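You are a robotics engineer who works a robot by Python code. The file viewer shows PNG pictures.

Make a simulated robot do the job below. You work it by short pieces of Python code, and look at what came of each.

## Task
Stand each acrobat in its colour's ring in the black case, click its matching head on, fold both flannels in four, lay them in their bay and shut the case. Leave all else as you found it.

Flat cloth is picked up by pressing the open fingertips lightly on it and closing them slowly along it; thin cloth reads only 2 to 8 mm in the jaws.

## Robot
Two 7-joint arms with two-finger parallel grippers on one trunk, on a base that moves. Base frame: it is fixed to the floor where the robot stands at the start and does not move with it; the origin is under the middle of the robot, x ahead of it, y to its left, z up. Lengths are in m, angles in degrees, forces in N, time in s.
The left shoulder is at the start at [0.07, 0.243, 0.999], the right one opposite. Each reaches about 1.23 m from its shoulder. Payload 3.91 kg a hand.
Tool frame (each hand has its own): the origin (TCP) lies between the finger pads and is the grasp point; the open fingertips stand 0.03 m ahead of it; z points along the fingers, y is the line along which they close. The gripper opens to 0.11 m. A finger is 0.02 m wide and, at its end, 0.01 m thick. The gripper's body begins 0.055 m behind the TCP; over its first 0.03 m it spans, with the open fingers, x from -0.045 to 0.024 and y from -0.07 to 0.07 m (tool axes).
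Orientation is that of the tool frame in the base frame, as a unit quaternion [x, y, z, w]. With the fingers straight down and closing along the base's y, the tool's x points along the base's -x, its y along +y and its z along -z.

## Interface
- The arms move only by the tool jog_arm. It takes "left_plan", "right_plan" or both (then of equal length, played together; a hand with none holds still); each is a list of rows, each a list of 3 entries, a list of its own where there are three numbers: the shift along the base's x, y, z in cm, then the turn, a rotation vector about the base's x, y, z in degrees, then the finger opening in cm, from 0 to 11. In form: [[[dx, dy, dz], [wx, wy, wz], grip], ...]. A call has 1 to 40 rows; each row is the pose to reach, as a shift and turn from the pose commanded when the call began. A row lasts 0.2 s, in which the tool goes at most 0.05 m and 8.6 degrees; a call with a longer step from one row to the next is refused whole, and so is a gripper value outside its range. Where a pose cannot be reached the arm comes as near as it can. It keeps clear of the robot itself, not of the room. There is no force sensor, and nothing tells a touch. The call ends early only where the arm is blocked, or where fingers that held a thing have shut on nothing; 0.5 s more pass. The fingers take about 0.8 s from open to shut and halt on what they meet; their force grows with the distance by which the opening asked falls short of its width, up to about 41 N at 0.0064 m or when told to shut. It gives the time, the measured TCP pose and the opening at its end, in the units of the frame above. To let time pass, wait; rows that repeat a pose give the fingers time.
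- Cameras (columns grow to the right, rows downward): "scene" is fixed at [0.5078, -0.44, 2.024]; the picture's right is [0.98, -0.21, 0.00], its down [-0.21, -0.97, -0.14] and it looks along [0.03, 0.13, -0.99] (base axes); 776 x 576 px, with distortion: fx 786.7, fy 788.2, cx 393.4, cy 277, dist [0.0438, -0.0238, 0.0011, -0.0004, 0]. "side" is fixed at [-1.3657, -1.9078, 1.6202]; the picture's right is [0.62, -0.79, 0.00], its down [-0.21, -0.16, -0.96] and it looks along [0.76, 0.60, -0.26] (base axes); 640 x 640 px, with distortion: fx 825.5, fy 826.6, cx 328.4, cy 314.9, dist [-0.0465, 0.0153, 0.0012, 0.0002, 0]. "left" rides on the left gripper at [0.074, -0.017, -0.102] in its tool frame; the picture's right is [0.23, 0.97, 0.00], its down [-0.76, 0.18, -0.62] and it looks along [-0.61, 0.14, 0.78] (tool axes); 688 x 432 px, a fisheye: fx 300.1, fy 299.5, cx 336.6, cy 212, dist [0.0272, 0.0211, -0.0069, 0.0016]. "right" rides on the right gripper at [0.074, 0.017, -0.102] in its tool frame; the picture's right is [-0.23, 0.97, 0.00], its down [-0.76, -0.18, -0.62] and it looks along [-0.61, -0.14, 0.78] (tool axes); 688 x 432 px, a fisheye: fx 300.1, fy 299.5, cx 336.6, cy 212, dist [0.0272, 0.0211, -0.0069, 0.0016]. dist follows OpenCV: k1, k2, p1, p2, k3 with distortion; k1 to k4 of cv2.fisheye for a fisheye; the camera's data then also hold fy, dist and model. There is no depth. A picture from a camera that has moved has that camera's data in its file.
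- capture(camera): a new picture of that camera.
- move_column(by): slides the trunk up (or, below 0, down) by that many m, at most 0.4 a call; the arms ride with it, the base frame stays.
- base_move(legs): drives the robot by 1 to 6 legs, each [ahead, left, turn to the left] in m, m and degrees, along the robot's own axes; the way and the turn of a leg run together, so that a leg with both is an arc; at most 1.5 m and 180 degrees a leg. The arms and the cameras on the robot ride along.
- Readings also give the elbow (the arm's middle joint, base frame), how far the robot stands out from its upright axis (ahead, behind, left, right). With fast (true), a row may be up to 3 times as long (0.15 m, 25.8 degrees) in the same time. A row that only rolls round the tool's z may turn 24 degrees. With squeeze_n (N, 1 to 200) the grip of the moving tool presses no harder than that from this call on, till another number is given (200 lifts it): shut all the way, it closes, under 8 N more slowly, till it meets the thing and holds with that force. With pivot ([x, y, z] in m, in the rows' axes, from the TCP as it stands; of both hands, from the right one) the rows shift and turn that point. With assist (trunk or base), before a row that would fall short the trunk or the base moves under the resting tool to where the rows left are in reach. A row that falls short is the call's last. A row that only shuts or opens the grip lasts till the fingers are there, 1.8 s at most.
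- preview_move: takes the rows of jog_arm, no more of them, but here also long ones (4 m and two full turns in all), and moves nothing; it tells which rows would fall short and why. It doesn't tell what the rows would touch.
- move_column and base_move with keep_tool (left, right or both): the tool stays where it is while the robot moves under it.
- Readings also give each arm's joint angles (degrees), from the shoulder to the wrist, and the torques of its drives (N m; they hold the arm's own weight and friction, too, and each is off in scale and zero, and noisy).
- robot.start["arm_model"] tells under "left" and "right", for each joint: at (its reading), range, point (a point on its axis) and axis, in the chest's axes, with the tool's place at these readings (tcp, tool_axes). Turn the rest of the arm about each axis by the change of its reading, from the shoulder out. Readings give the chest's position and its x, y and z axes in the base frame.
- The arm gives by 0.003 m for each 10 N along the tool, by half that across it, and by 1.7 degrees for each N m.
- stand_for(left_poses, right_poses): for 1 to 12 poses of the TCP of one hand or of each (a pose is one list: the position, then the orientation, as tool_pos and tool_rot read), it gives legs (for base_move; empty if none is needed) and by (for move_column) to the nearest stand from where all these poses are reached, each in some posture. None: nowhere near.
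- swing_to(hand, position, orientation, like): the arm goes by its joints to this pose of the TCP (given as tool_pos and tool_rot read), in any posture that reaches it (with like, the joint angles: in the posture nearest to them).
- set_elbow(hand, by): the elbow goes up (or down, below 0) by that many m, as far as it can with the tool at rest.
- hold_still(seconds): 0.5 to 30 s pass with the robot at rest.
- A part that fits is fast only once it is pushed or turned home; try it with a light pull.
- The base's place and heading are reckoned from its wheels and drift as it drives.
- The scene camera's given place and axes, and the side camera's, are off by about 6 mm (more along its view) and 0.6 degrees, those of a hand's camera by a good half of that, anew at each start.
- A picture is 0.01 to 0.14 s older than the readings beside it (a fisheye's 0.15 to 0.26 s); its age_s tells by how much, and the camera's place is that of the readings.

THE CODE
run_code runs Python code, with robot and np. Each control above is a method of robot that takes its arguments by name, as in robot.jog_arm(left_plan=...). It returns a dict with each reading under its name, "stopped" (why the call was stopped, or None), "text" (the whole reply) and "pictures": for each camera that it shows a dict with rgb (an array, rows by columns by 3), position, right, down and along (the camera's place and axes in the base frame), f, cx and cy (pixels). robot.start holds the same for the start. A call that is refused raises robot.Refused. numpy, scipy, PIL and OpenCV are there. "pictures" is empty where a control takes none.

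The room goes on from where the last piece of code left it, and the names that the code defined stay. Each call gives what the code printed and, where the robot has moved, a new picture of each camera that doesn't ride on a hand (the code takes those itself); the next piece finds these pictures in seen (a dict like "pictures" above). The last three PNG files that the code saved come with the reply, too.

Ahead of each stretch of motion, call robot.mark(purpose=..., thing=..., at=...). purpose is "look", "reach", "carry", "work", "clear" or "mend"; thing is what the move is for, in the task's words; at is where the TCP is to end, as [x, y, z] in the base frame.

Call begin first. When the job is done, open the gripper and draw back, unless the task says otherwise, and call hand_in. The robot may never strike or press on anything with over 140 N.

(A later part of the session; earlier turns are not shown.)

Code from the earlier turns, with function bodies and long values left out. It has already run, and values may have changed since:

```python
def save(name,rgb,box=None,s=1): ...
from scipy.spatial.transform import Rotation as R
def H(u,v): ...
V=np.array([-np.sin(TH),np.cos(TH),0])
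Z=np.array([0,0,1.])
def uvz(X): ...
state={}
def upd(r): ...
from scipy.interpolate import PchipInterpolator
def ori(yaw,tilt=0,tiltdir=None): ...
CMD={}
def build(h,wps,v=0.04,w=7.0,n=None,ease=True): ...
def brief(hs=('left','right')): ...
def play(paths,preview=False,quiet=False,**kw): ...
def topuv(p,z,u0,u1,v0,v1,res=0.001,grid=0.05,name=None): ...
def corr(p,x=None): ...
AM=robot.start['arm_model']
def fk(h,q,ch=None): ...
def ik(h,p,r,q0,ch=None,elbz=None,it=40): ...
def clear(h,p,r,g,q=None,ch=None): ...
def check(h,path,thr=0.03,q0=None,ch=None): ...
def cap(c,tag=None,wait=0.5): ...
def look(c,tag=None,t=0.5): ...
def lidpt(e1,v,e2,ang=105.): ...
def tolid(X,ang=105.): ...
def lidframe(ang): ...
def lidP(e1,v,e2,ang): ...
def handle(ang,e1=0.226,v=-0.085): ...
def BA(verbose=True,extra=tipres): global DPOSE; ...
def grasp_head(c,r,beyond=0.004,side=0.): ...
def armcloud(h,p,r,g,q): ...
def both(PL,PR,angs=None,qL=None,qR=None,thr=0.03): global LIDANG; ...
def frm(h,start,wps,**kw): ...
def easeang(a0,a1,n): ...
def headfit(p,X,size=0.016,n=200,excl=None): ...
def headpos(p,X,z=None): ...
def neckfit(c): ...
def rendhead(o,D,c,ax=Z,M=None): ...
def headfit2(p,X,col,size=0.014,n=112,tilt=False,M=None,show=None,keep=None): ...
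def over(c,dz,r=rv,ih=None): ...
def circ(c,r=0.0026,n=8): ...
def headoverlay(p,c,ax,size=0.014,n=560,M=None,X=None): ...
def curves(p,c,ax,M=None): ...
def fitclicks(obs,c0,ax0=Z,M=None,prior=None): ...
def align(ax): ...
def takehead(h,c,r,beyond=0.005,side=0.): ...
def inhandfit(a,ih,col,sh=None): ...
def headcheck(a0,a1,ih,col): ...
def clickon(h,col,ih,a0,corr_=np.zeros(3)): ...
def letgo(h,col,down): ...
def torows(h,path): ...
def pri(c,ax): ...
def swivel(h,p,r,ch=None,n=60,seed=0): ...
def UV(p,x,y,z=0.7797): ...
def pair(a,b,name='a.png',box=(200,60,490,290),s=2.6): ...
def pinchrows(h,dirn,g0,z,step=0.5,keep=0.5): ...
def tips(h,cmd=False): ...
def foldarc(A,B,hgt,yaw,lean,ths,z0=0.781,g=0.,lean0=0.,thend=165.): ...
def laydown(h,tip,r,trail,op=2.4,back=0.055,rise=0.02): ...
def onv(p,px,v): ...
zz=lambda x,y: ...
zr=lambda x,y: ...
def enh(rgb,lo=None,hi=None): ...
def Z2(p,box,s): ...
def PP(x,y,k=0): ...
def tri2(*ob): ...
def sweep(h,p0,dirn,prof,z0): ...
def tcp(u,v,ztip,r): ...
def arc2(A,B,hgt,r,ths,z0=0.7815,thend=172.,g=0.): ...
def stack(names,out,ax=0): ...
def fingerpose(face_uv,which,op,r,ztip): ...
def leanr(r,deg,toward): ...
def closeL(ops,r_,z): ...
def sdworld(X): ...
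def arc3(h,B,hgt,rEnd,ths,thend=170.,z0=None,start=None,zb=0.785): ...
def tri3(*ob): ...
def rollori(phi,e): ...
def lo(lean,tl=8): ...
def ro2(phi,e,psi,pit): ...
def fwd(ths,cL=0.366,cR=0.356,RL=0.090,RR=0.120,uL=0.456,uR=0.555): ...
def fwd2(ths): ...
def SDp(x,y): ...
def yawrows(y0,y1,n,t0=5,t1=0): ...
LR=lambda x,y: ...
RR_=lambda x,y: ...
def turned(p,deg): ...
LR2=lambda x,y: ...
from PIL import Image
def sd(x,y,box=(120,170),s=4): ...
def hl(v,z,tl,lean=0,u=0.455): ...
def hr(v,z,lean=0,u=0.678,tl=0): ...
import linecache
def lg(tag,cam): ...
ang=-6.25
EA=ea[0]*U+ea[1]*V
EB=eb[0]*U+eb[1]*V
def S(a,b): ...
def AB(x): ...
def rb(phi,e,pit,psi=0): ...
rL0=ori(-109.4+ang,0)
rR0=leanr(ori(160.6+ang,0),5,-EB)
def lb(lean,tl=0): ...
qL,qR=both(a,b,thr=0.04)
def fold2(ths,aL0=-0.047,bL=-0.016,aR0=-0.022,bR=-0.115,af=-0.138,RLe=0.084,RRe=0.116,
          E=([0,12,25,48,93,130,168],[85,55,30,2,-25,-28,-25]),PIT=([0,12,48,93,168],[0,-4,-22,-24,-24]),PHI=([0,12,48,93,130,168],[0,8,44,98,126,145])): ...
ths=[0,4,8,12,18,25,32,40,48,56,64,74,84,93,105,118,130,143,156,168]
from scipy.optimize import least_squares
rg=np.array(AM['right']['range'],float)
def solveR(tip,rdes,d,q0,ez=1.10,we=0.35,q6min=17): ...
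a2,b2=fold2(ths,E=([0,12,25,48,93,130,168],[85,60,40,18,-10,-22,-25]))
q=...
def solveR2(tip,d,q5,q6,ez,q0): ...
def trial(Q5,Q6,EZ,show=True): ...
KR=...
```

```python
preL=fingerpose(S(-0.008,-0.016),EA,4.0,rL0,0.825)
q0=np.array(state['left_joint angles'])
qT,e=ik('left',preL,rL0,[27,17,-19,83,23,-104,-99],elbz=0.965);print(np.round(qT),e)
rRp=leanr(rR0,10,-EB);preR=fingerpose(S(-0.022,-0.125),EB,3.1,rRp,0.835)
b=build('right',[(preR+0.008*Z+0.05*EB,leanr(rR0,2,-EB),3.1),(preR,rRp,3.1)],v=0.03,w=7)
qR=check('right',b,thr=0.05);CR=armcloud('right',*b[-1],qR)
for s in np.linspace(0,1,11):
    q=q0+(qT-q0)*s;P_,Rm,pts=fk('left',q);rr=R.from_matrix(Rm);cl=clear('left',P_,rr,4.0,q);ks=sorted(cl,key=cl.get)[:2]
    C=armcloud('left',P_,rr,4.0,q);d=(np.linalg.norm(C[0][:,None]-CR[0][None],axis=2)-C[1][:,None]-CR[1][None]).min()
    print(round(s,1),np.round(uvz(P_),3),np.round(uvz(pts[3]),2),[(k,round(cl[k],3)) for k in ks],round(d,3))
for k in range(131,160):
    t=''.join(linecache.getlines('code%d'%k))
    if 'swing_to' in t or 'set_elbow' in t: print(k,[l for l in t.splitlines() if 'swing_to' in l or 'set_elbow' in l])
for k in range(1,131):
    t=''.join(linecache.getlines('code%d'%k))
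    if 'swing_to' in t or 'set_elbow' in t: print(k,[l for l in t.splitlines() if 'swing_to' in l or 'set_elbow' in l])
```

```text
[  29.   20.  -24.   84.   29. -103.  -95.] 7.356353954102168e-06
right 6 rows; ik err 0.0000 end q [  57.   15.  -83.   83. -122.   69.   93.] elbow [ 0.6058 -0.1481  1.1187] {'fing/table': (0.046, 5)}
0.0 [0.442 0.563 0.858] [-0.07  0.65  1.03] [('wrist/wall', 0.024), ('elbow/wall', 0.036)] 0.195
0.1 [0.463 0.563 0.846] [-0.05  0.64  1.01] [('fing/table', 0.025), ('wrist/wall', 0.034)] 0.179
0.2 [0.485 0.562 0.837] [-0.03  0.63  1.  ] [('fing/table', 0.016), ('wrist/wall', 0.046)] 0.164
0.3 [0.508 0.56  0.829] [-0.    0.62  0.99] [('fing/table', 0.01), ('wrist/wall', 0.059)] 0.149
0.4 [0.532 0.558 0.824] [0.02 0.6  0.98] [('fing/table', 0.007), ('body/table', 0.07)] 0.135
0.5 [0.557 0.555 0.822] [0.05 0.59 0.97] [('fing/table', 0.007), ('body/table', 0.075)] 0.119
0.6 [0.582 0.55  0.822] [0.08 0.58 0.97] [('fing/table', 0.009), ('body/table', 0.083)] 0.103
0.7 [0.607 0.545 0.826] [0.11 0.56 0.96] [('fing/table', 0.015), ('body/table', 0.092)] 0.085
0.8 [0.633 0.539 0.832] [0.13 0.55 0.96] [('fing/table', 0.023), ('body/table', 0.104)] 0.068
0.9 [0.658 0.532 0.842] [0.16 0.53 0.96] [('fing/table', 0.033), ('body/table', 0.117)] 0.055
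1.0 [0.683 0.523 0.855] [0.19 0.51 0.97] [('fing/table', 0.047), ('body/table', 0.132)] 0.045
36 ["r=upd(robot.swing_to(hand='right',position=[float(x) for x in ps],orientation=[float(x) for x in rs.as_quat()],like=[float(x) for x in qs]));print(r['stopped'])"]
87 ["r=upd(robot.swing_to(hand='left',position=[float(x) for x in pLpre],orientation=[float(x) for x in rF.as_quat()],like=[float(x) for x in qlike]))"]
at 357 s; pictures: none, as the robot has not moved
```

```python
preL=fingerpose(S(-0.008,-0.016),EA,4.1,rL0,0.865)
qT,e=ik('left',preL,rL0,qT,elbz=0.985);print(np.round(qT),e)
mn=9
for s in np.linspace(0,1,21):
    q=q0+(qT-q0)*s;P_,Rm,pts=fk('left',q);rr=R.from_matrix(Rm);cl=clear('left',P_,rr,4.0,q)
    C=armcloud('left',P_,rr,4.0,q);d=(np.linalg.norm(C[0][:,None]-CR[0][None],axis=2)-C[1][:,None]-CR[1][None]).min()
    mn=min(mn,min(cl.values()),d)
    if s in(0.25,0.5,1.0): print(s,round(cl['fing/table'],3),round(d,3))
print('min',mn)
if mn>0.018:
    robot.mark(purpose='reach',thing='brown flannel',at=[float(x) for x in preR])
    play({'right':b})
    robot.mark(purpose='reach',thing='brown flannel',at=[float(x) for x in fingerpose(S(-0.008,-0.016),EA,3.9,rL0,0.78)])
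    r=upd(robot.swing_to(hand='left',position=[float(x) for x in preL],orientation=[float(x) for x in rL0.as_quat()],like=[float(x) for x in qT]));print(r['stopped'])
    CMD['left']=[preL,rL0,4.0];brief()
    pl=cap('left','b4l',wait=0.5);pr=cap('right','b4r',wait=0)
    save('b.png',pl['rgb'],None,2);save('c.png',pr['rgb'],None,2)
```

```text
[  31.   23.  -27.   87.   34. -105.  -91.] 1.9310615734791092e-05
0.25 0.022 0.154
0.5 0.026 0.113
1.0 0.087 0.049
min 0.02153384169364503
right pos [0.766, 0.1452, 0.8608] uvz [0.6743 0.3914 0.8608] err mm [-0.8  0.1  0.8] deg [ 0.1  0.1 -0.3] grip 0.031
   q [56.4, 15.1, -81.8, 83.3, -123.0, 69.8, 93.5] elbow uvz [ 0.6022 -0.1569  1.114 ] tau [33.91, -6.4, 14.13, 9.18, -0.23, -0.34, 0.08]
None
left pos [0.8178, 0.2662, 0.8949] uvz [0.6829 0.5227 0.8949] err mm [-0.1 -0.5 -0.1] deg [-0.   0.3 -0.2] grip 0.0413
   q [31.0, 24.8, -28.0, 88.0, 35.1, -104.7, -90.7] elbow uvz [0.1844 0.5452 0.994 ] tau [36.25, 8.93, 12.01, 13.79, -0.21, 0.03, 0.16]
right pos [0.7662, 0.1453, 0.8606] uvz [0.6744 0.3916 0.8606] err mm [-0.6  0.2  0.6] deg [ 0.1  0.1 -0.3] grip 0.031
   q [56.4, 15.0, -81.9, 83.4, -123.2, 69.9, 93.7] elbow uvz [ 0.602  -0.1559  1.114 ] tau [32.54, -6.17, 13.86, 9.21, -0.16, -0.37, 0.11]
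at 361 s; pictures: scene, side, b.png, c.png
```

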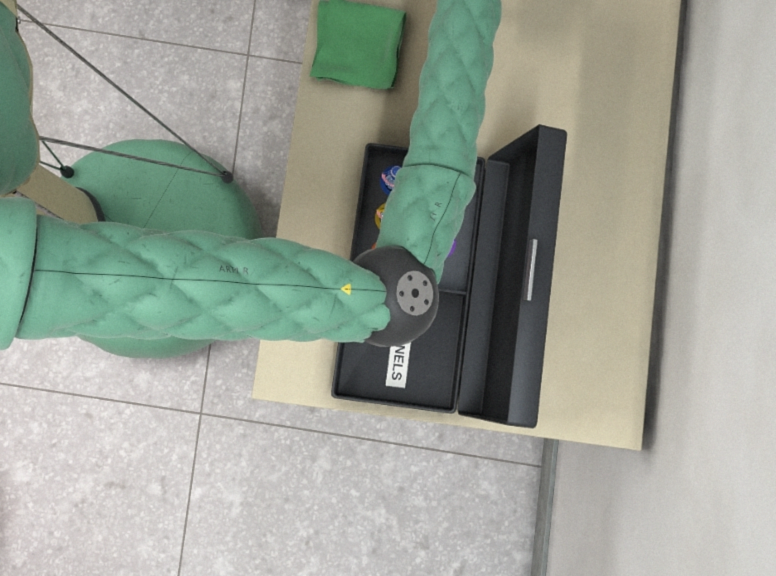

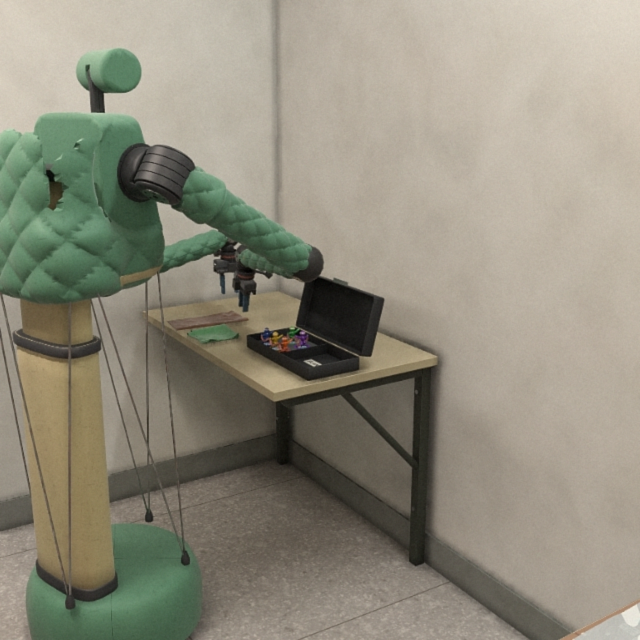

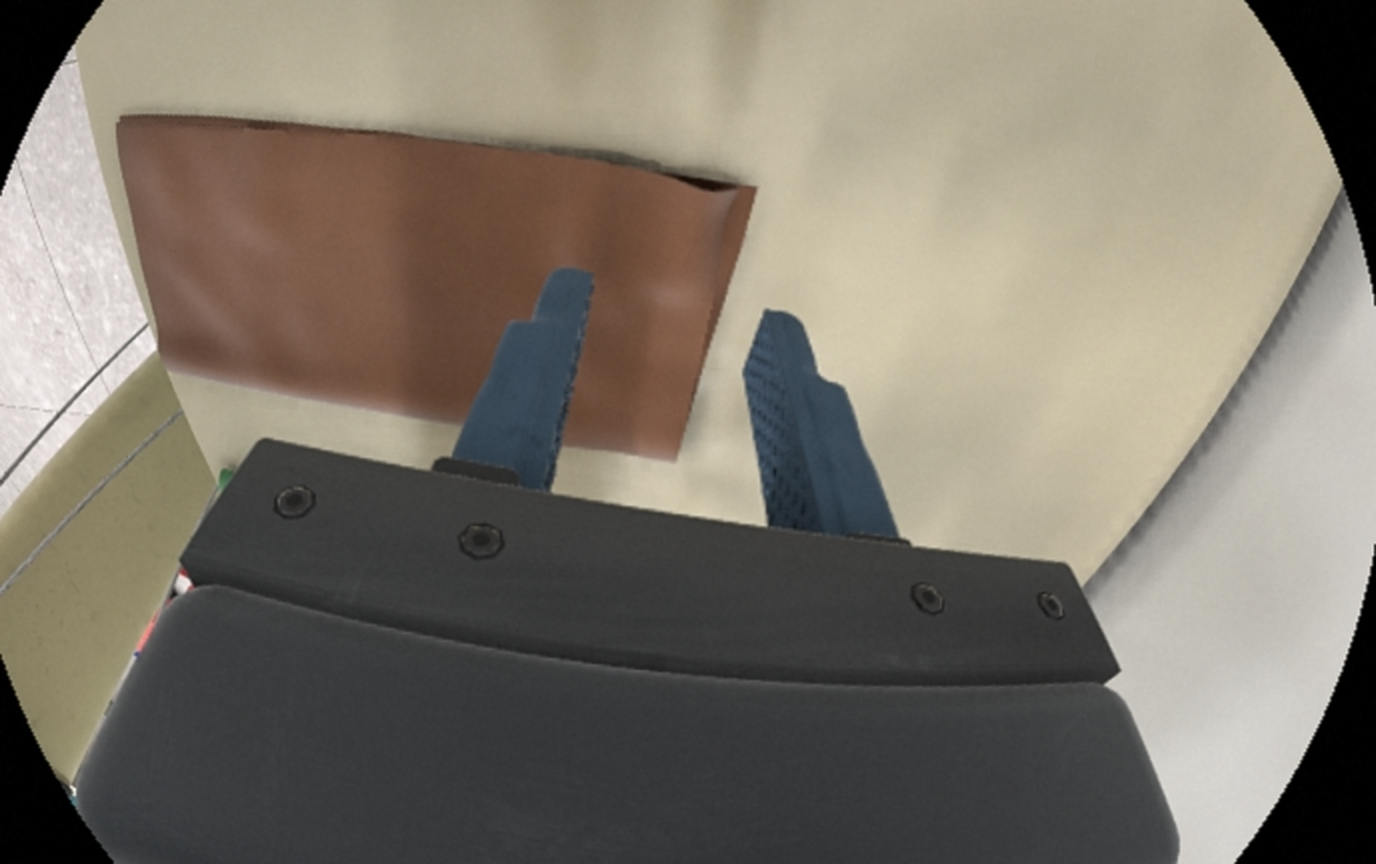

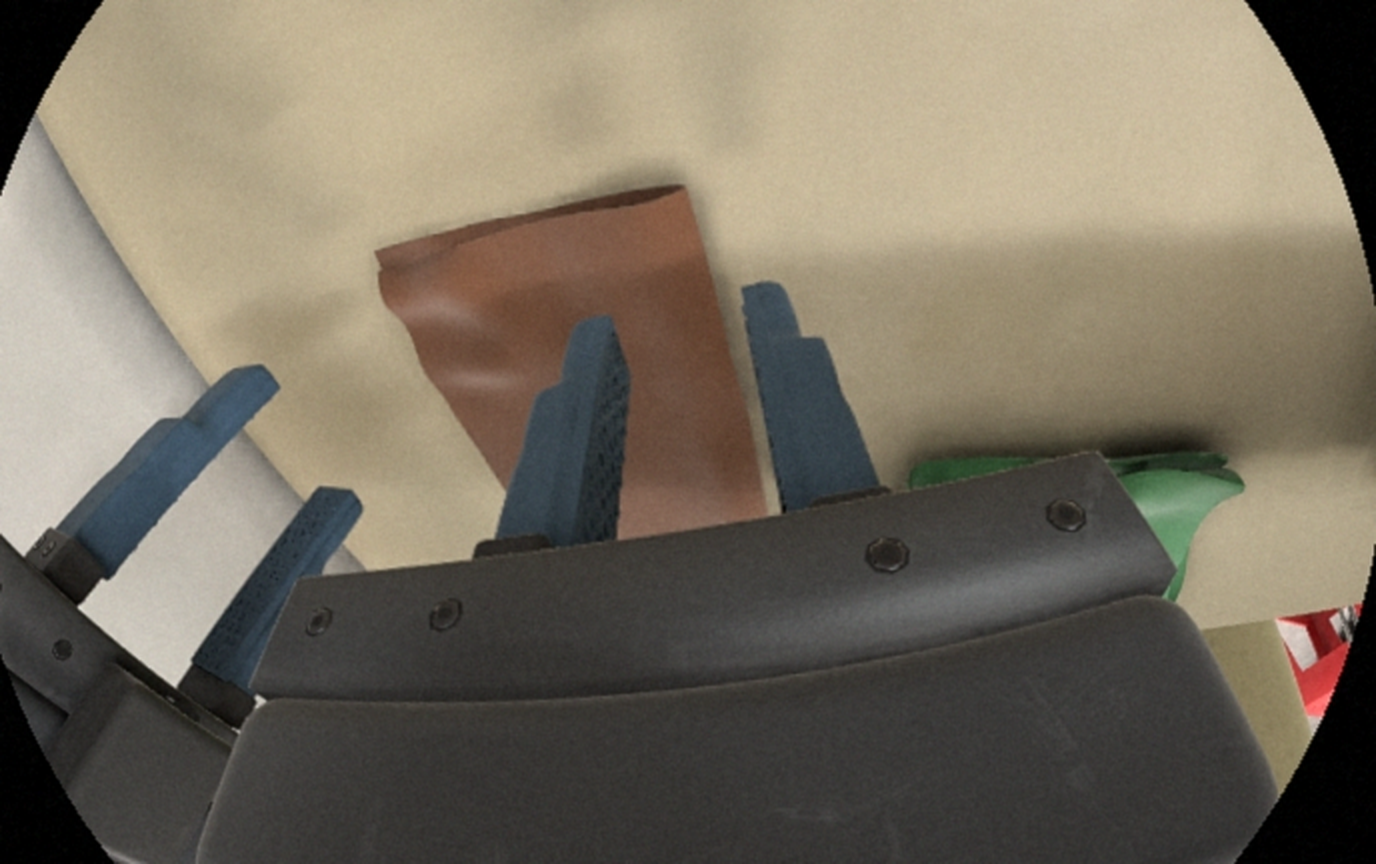

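```python
print('corner',AB(UV(pl,757,187)),'low edge',AB(UV(pl,743,235)),AB(UV(pl,725,290)),'crease corner',AB(UV(pl,677,461,0.784)),'near open',AB(UV(pl,120,115)),'near crease',AB(UV(pl,162,370,0.784)))
print(AB(tri3((pl,757,187),(pr,374,251))[0]),AB(tri3((pl,677,461),(pr,686,186))[0]),AB(tri3((pl,741,187),(pr,381,268))[0]))
Image.fromarray(np.hstack([Z2(pl,(310,65,400,175),9),Z2(pr,(170,100,260,210),9)])).save('a.png')
topuv(corr(pl),0.7805,0.62,0.74,0.45,0.57,res=0.00015,grid=0.01,name='b.png')
```

```text
corner [-0.0006  0.0012  0.7797] low edge [-0.0004 -0.0187  0.7797] [-0.0007 -0.043   0.7797] crease corner [ 0.0007 -0.1331  0.784 ] near open [-0.2772 -0.0015  0.7797] near crease [-0.2818 -0.137   0.784 ]
[-0.0005  0.0011  0.7795] [ 0.0005 -0.1349  0.7822] [-0.0072 -0.0001  0.7816]
at 361 s; pictures: a.png, b.png
```

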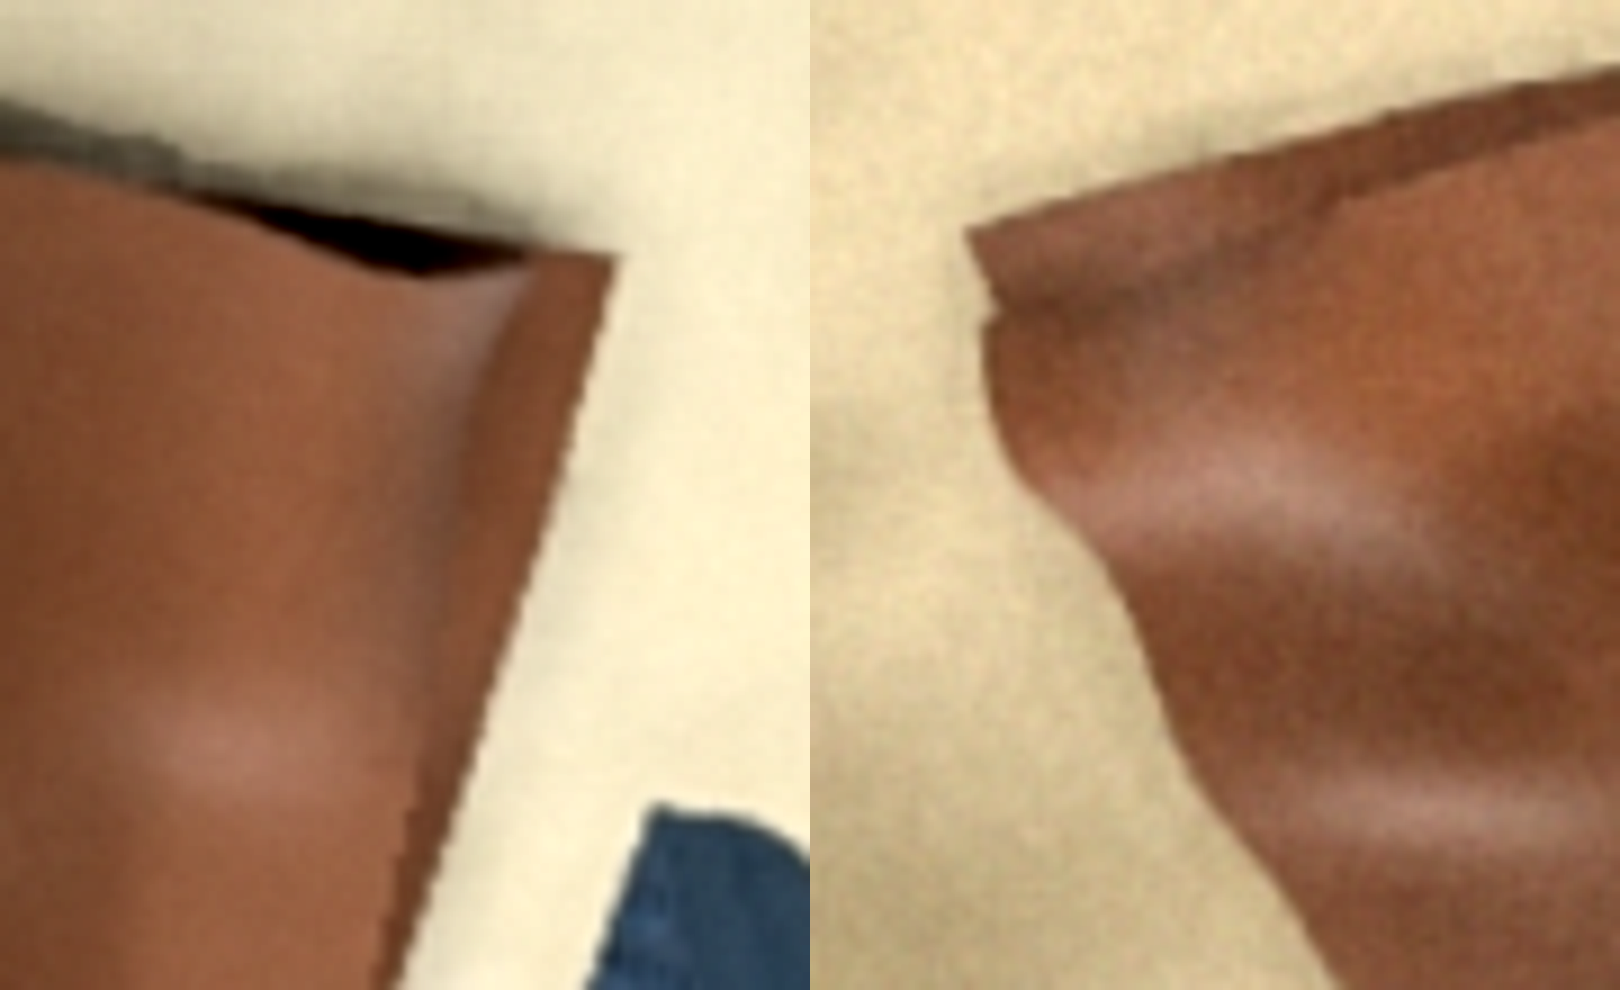

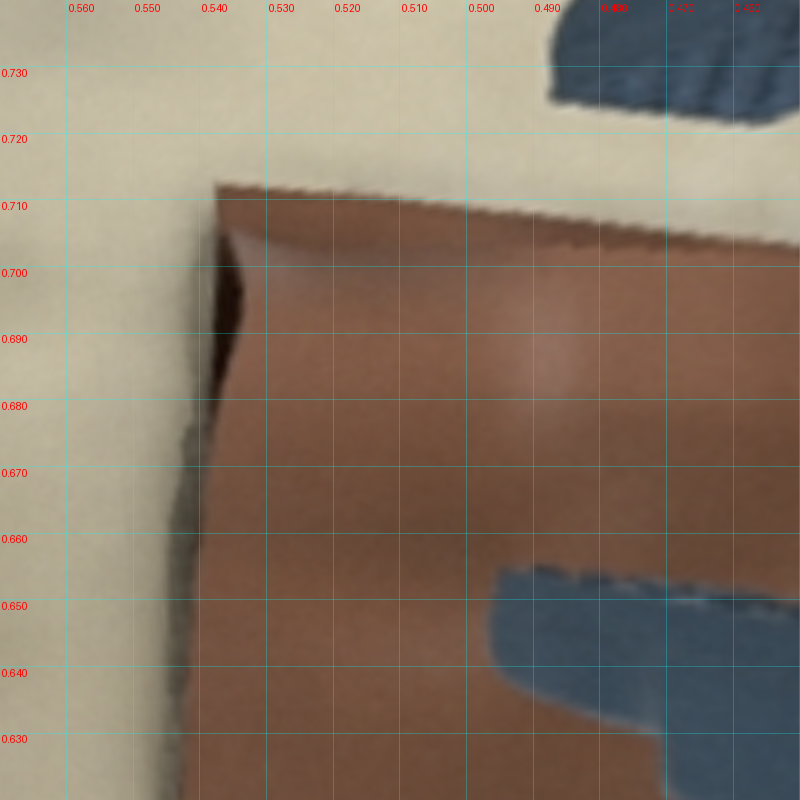

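```python
r15=leanr(rL0,1.5,EA);ai=-0.0075-0.039
def closeB(ops,z): return [(fingerpose(S(ai,-0.016),-EA,o,r15,z),r15,o) for o in ops]
pD=closeB([3.9],0.7800)[0][0]
a=build('left',[(pD+0.016*Z+0.001*EA,r15,3.9,0.03),(pD,r15,3.9,0.006)])
both(a+closeB([3.4,2.9,2.4,1.9,1.4,0.9,0.45,0],0.78),[tuple(CMD['right'])],thr=0.03)
print(state['left_grip_width'],len(a))
play({'left':a})
pl=look('left','b5l');pr=cap('right','b5r',wait=0)
Image.fromarray(np.hstack([Z2(pl,(270,90,430,220),5),Z2(pr,(140,90,300,220),5)])).save('a.png')
```

```text
14 rows ik err 0.0001 [ 28.  24. -30.  82.  33. -98. -92.] [  56.   15.  -82.   82. -123.   69.   93.] elbows [0.1711 0.5378 0.9739] [ 0.6048 -0.1488  1.1132] {'l:fing/table': (0.001, 7), 'arms': (0.045, 0)}
0.0413 6
left pos [0.8204, 0.2659, 0.8124] uvz [0.6855 0.5233 0.8124] err mm [0.4 0.2 2.9] deg [-0.  -0.2  0.1] grip 0.0382
   q [29.8, 23.5, -30.5, 80.4, 33.3, -97.6, -92.4] elbow uvz [0.1818 0.5316 0.983 ] tau [29.59, 8.18, 9.72, 12.4, -0.04, -0.38, 0.2]
at 363 s; pictures: scene, side, a.png
```

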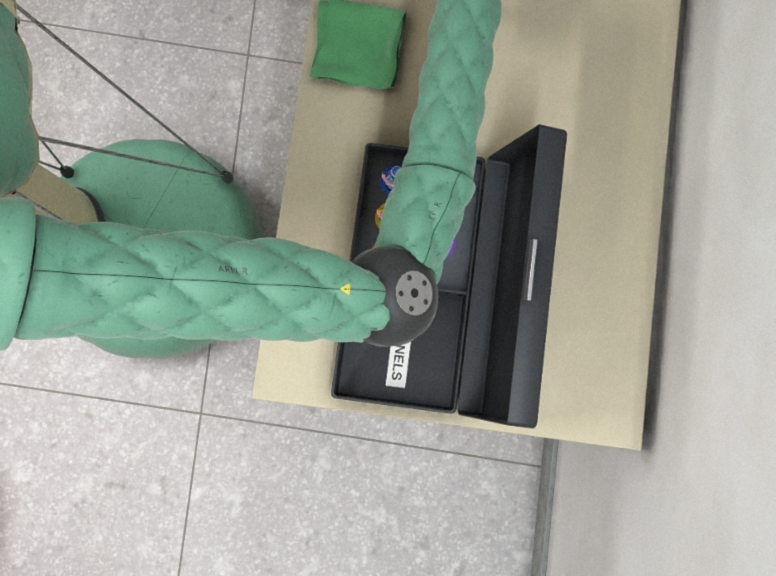

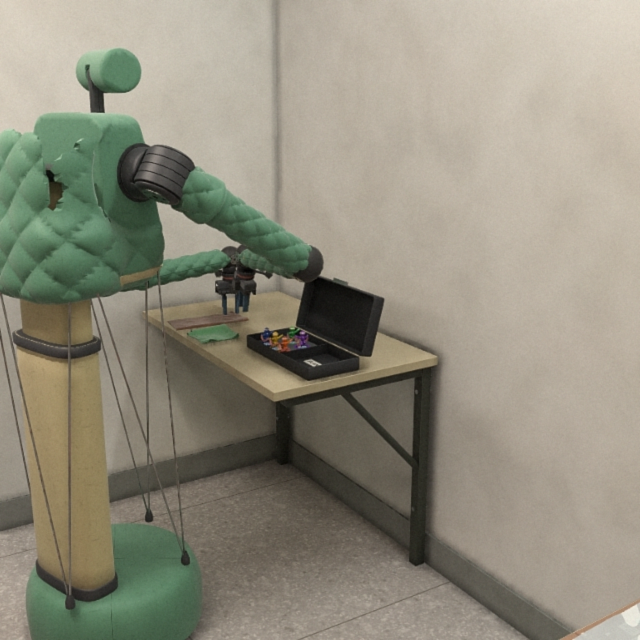

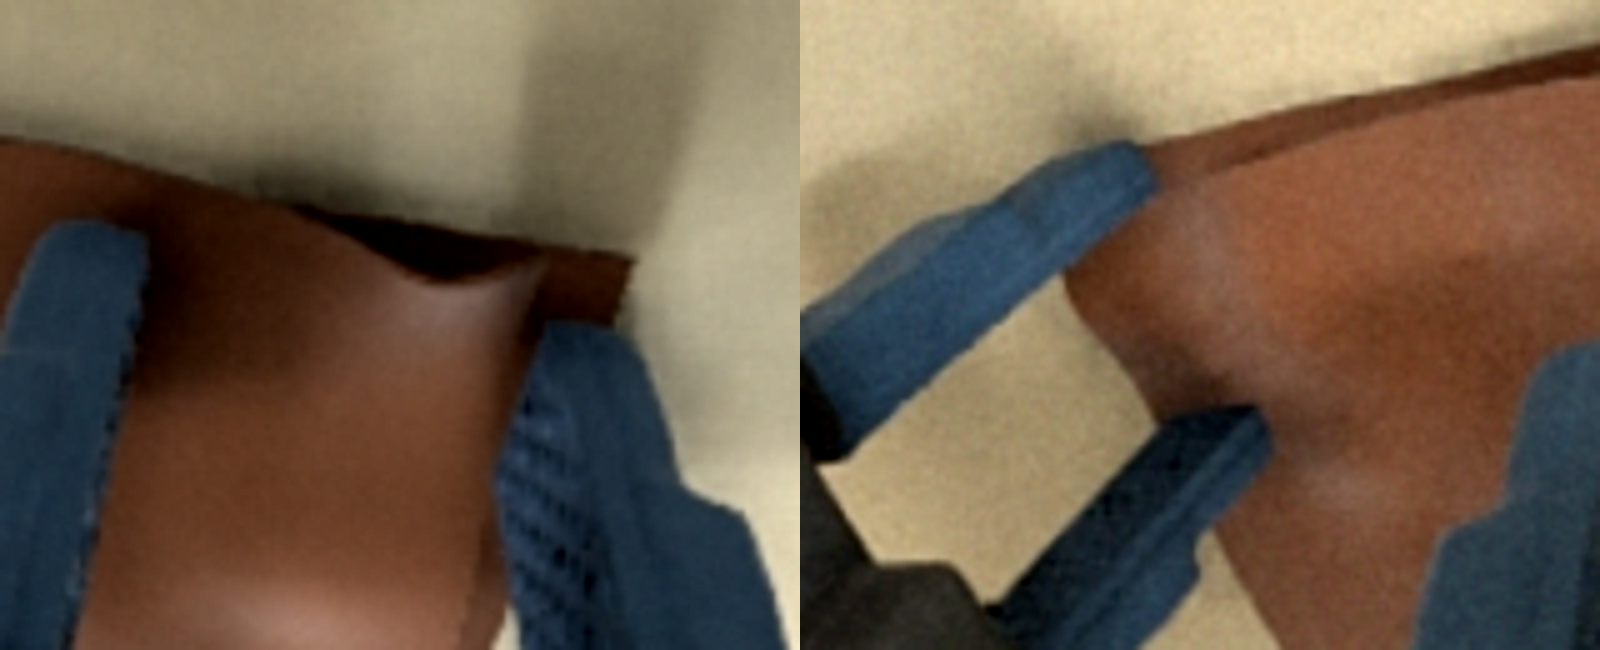

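```python
robot.mark(purpose='work',thing='brown flannel',at=[float(x) for x in closeB([0],0.78)[0][0]])
play({'left':closeB([3.35,2.85,2.35],0.7801)})
pl=look('left','b6l');pr=cap('right','b6r',wait=0)
Image.fromarray(np.hstack([Z2(pl,(270,90,430,220),5),Z2(pr,(140,90,300,220),5)])).save('a.png')
```

```text
left pos [0.8141, 0.2683, 0.8123] uvz [0.6788 0.5235 0.8123] err mm [ 1.1 -0.7  2.5] deg [ 0.  -0.3  0.1] grip 0.0216
   q [29.1, 24.0, -30.4, 81.5, 33.4, -97.7, -92.1] elbow uvz [0.1748 0.5333 0.982 ] tau [29.22, 8.19, 9.88, 12.16, -0.04, -0.51, 0.09]
at 365 s; pictures: scene, side, a.png
```

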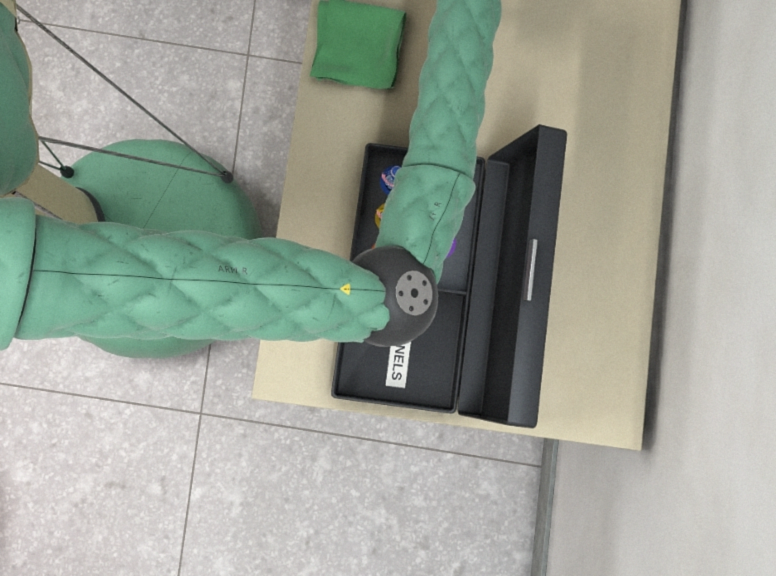

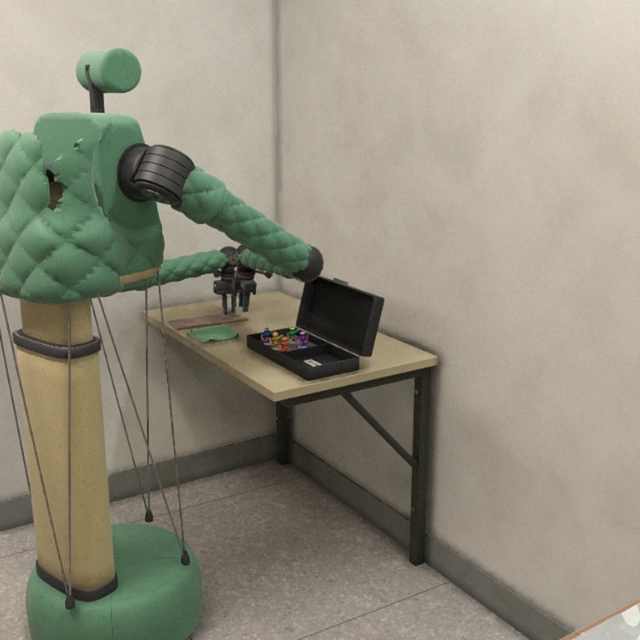

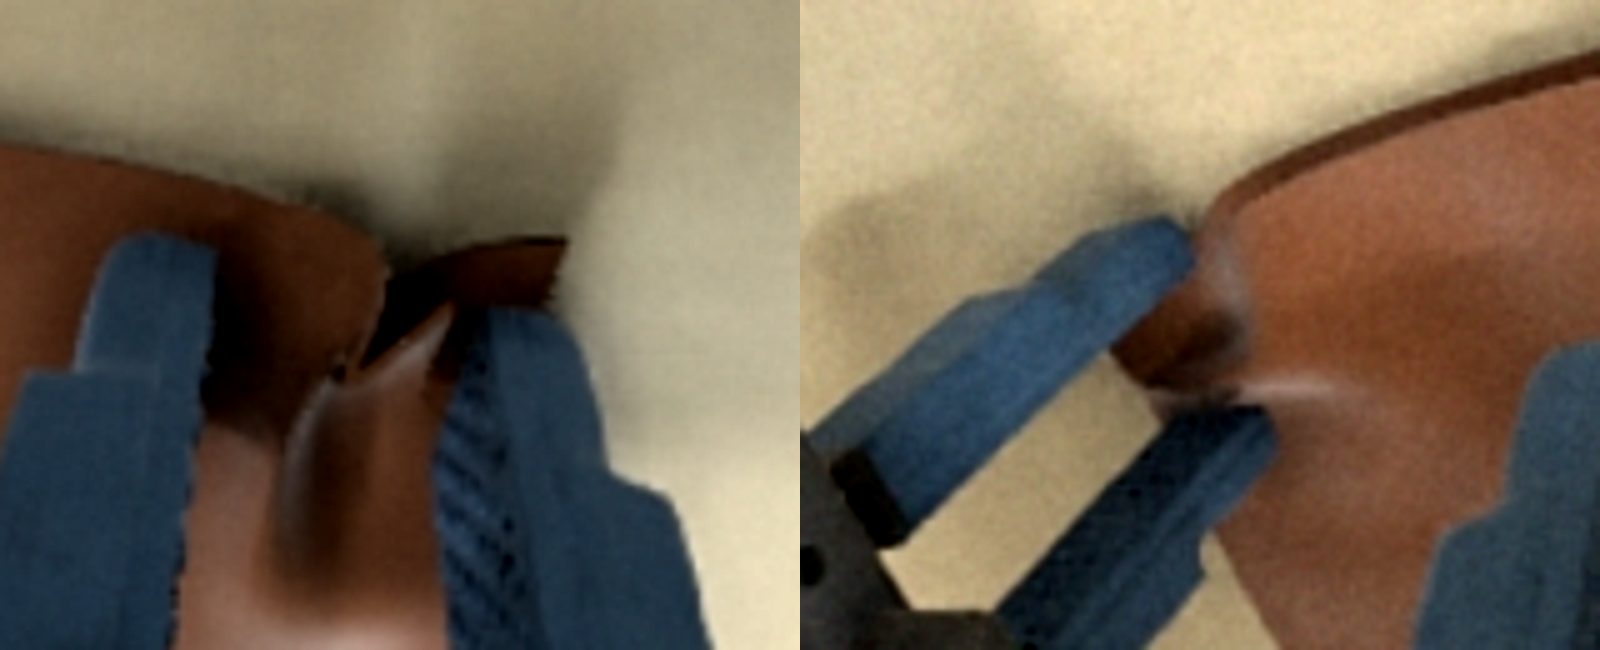

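```python
play({'left':closeB([1.8,1.35,0.9,0.45,0,0],0.7804)})
pl=look('left','b7l');pr=cap('right','b7r',wait=0)
Image.fromarray(np.hstack([Z2(pl,(270,90,430,220),5),Z2(pr,(140,90,300,220),5)])).save('a.png')
save('b.png',pr['rgb'],(140,50,440,290),4)
topuv(corr(pr),0.786,0.58,0.74,0.37,0.57,res=0.00025,grid=0.02,name='c.png')
```

```text
left pos [0.8029, 0.274, 0.8124] uvz [0.6663 0.5251 0.8124] err mm [ 0.5 -0.1  2. ] deg [-0.2 -0.3 -0.1] grip 0.0037
   q [28.0, 24.9, -30.0, 83.3, 33.9, -97.9, -91.9] elbow uvz [0.1623 0.5385 0.979 ] tau [30.4, 9.44, 10.66, 12.03, -0.12, -0.35, 0.18]
at 366 s; pictures: scene, side, a.png, b.png, c.png
```

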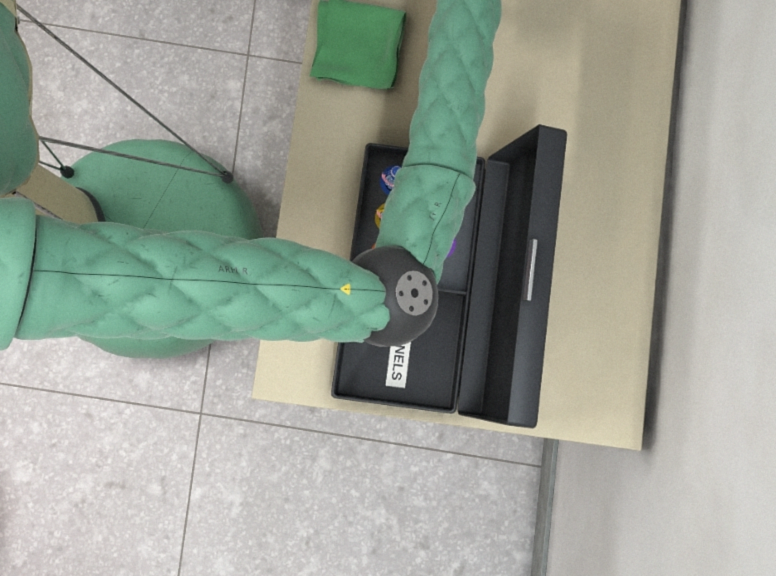

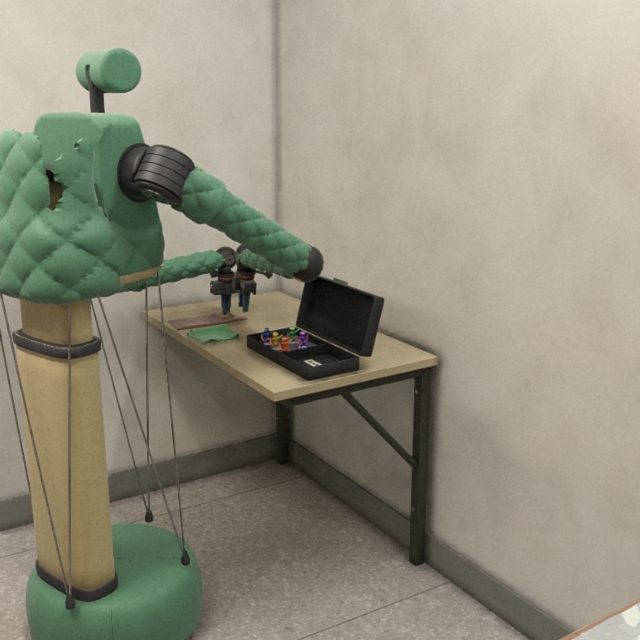

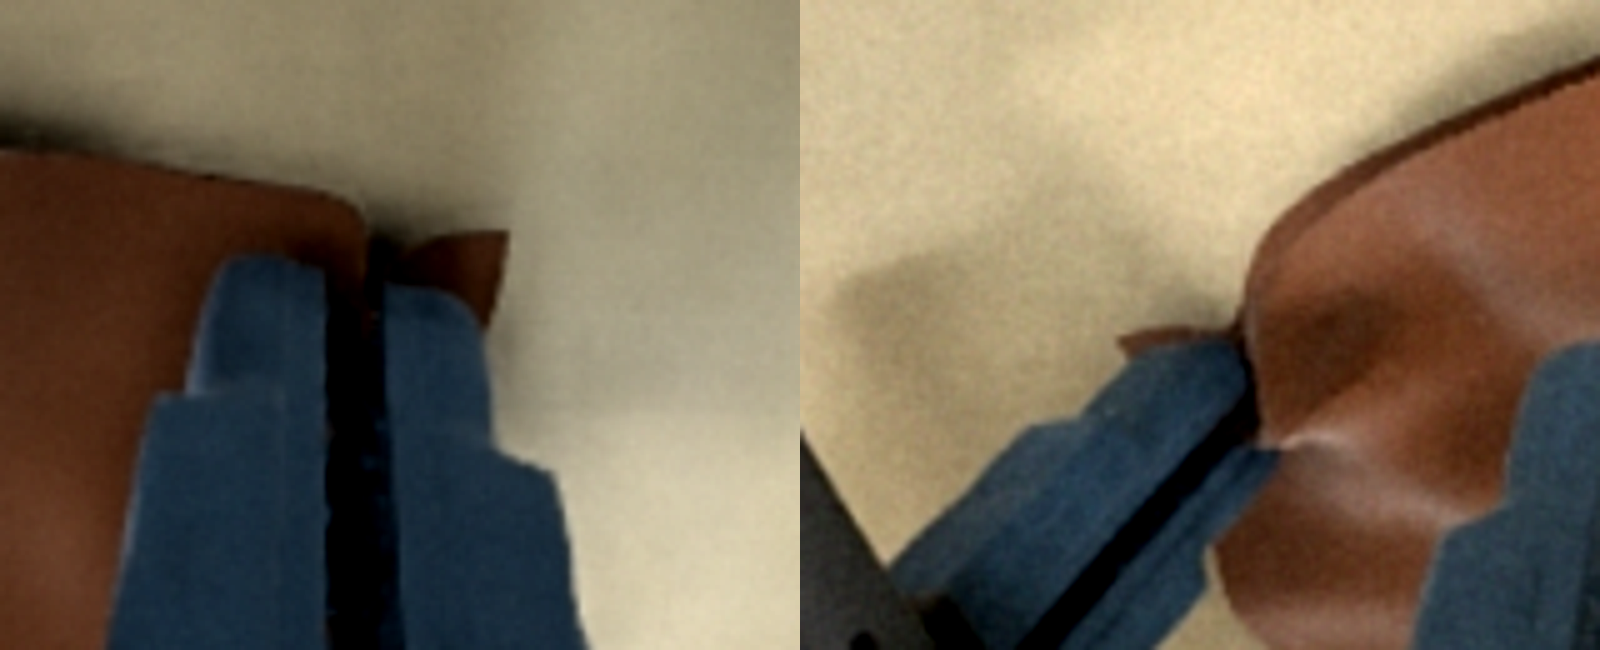

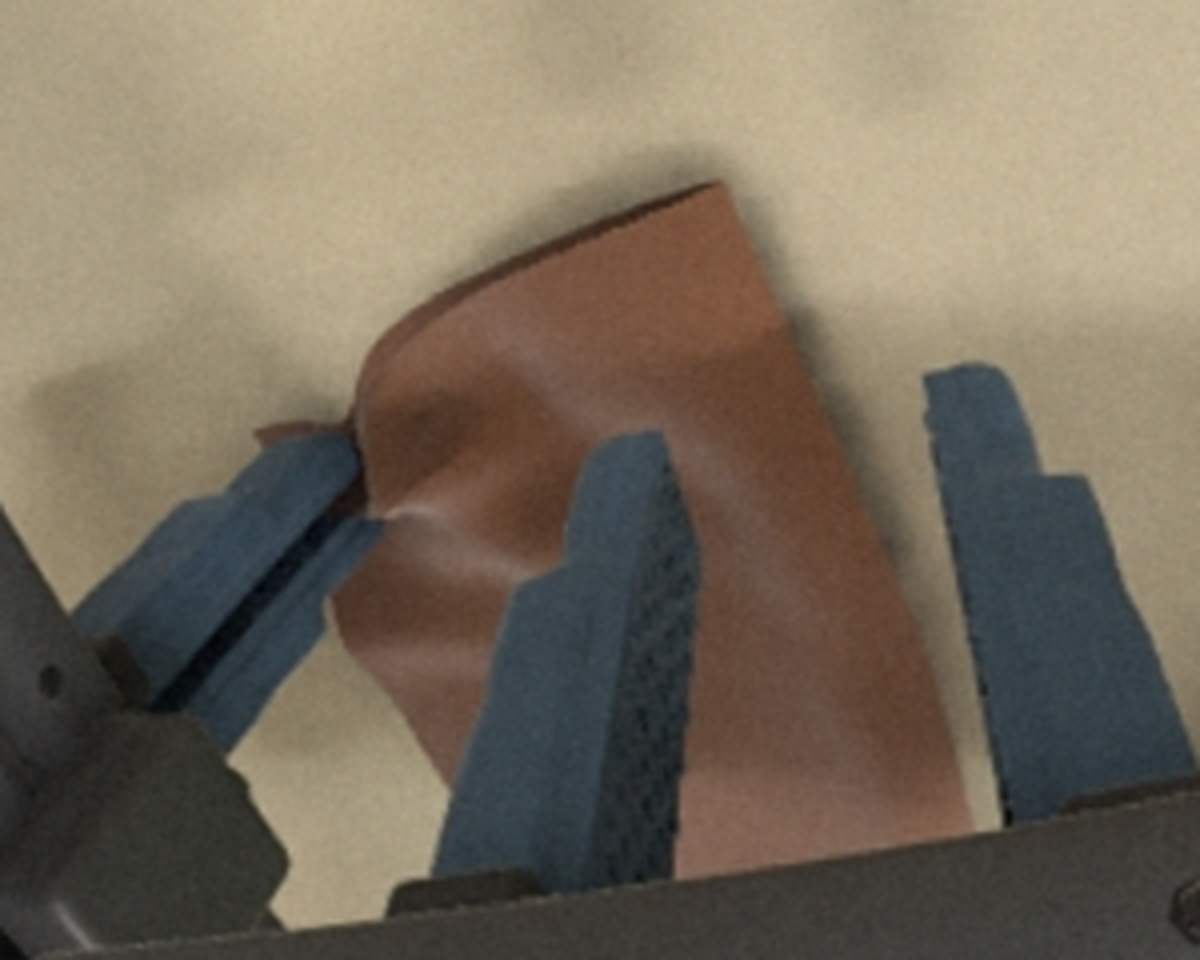

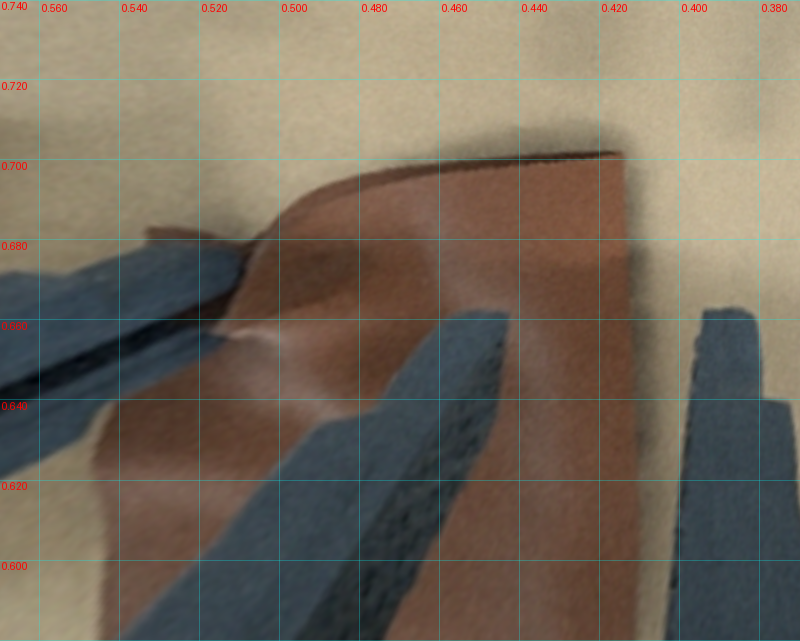

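```python
print(AB(uvz(tips('left'))),UV(pr,2*(140+723/4),2*(50+180/4),0.786),tri2((pr,(140+723/4-0.4,50+180/4-0.4)),(pl,H(735,455))))
rA2=ori(-109.4+ang,15);t0=uvz(tips('left'));pA2=tcp(t0[0],t0[1],0.7825+0.01*np.sin(np.radians(15)),rA2)
rB2=leanr(ori(160.6-2,0),5,-V)
pB0=fingerpose((0.679,0.437),V,3.1,rB2,0.7802)
a=build('left',[(pA2,rA2,0)],n=4);b=build('right',[(pB0+0.016*Z-0.001*V,rB2,3.1,0.015)],n=5)
b+=frm('right',b[-1],[(pB0,rB2,3.1,0.006)])
b2_=[(pB0+V*(3.1-g)/100*0.15,rB2,g) for g in(2.6,2.1,1.6,1.1,0.55,0,0)]
both(a,b+b2_,thr=0.03)
r=play({'left':a,'right':b},preview=True)
save('a.png',pl['rgb'],None,2)
```

```text
[-0.0458 -0.0158  0.7824] [0.7018 0.4142 0.786 ] (array([0.6948, 0.4388, 0.7333]), np.float64(7.5))
16 rows ik err 0.0002 [ 28.  23. -24.  78.  46. -99. -97.] [  57.    7.  -85.   69. -120.   74.   85.] elbows [0.174  0.5356 0.9743] [ 0.5899 -0.0718  1.1142] {'l:fing/table': (0.002, 0), 'r:fing/table': (-0.001, 9), 'arms': (0.025, 15)}
every row is in reach
at 366 s; pictures: scene, side, a.png
```

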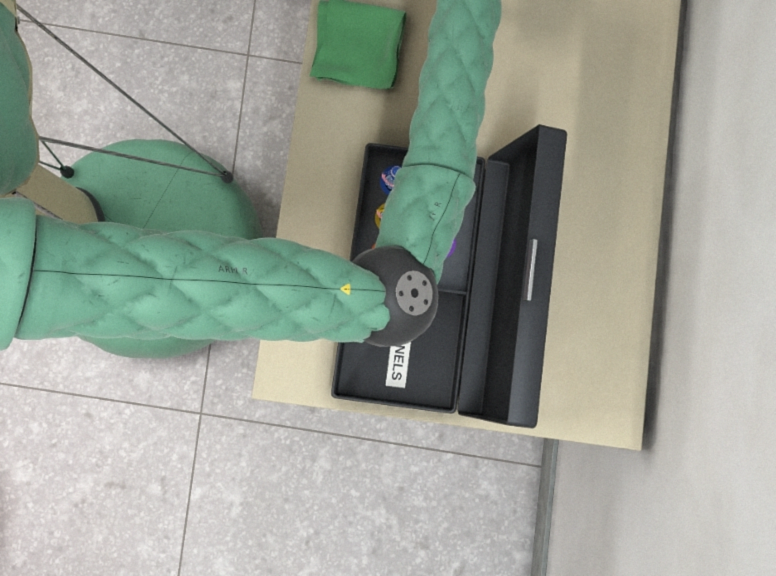

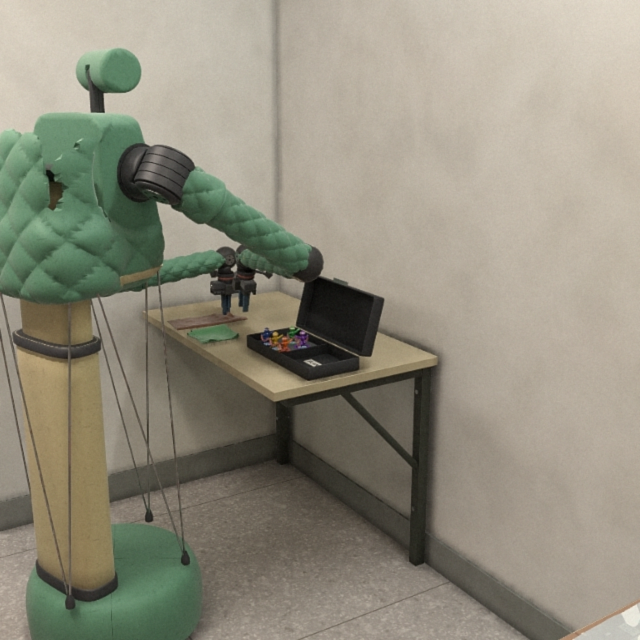

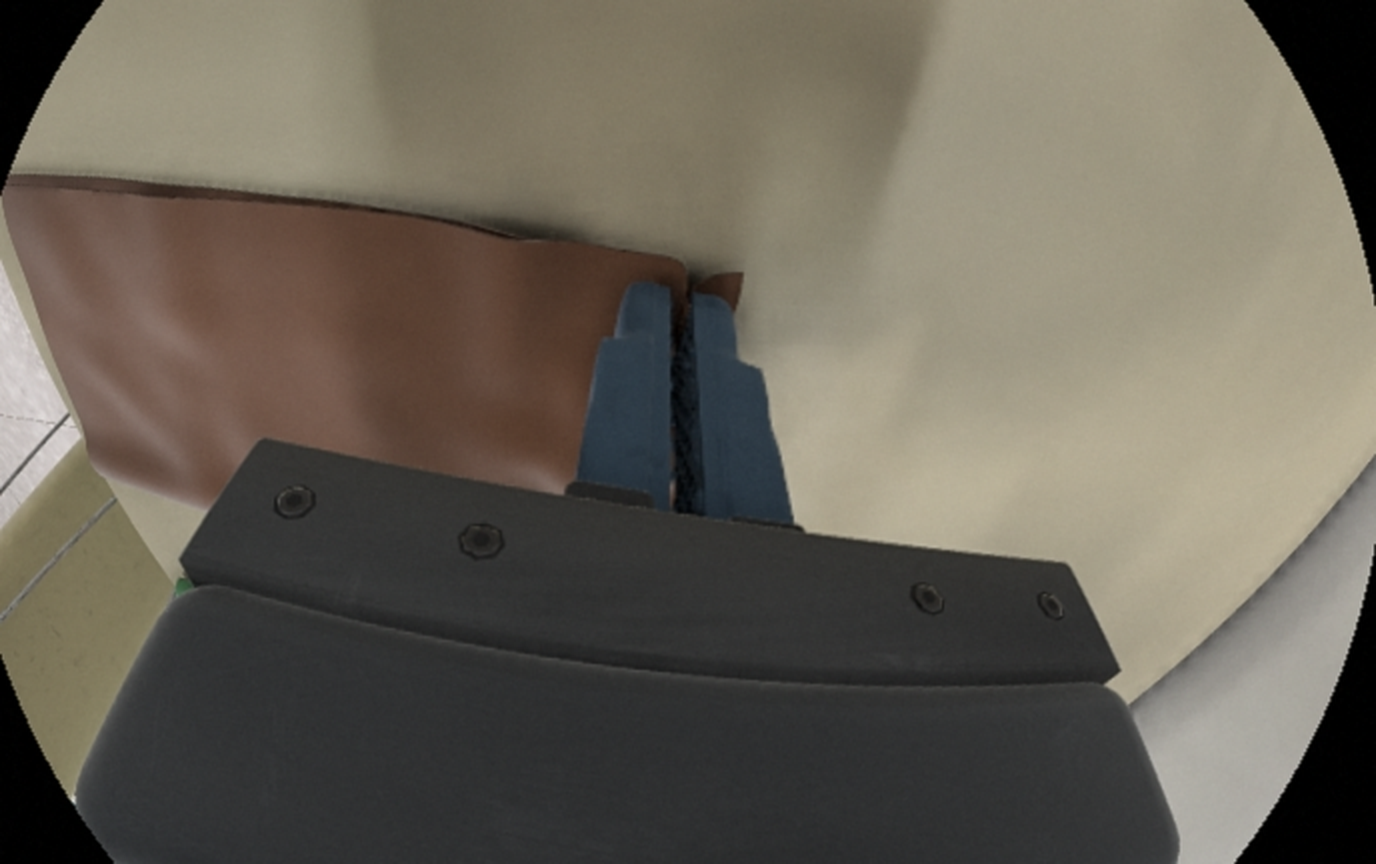

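```python
robot.mark(purpose='reach',thing='brown flannel',at=[float(x) for x in pB0])
play({'left':a,'right':b})
pr=look('right','b8r');pl=cap('left','b8l',wait=0)
save('b.png',pr['rgb'],(140,50,440,290),4)
```

```text
left pos [0.8057, 0.2816, 0.8147] uvz [0.6664 0.5332 0.8147] err mm [-0.1  0.3  0.6] deg [-0.1 -0.1  0. ] grip 0.0035
   q [27.5, 23.5, -23.0, 79.2, 45.4, -99.0, -97.4] elbow uvz [0.1653 0.53   0.974 ] tau [33.36, 9.36, 10.49, 14.57, -0.05, -0.16, 0.06]
right pos [0.7781, 0.1699, 0.8119] uvz [0.6775 0.4187 0.8119] err mm [-1.   0.1  3.2] deg [ 0.1 -0.1 -0.1] grip 0.031
   q [57.5, 7.6, -85.4, 71.2, -120.7, 74.5, 86.5] elbow uvz [ 0.5904 -0.0868  1.115 ] tau [30.49, -8.61, 10.7, 5.97, -0.03, -0.35, 0.13]
at 369 s; pictures: scene, side, b.png
```

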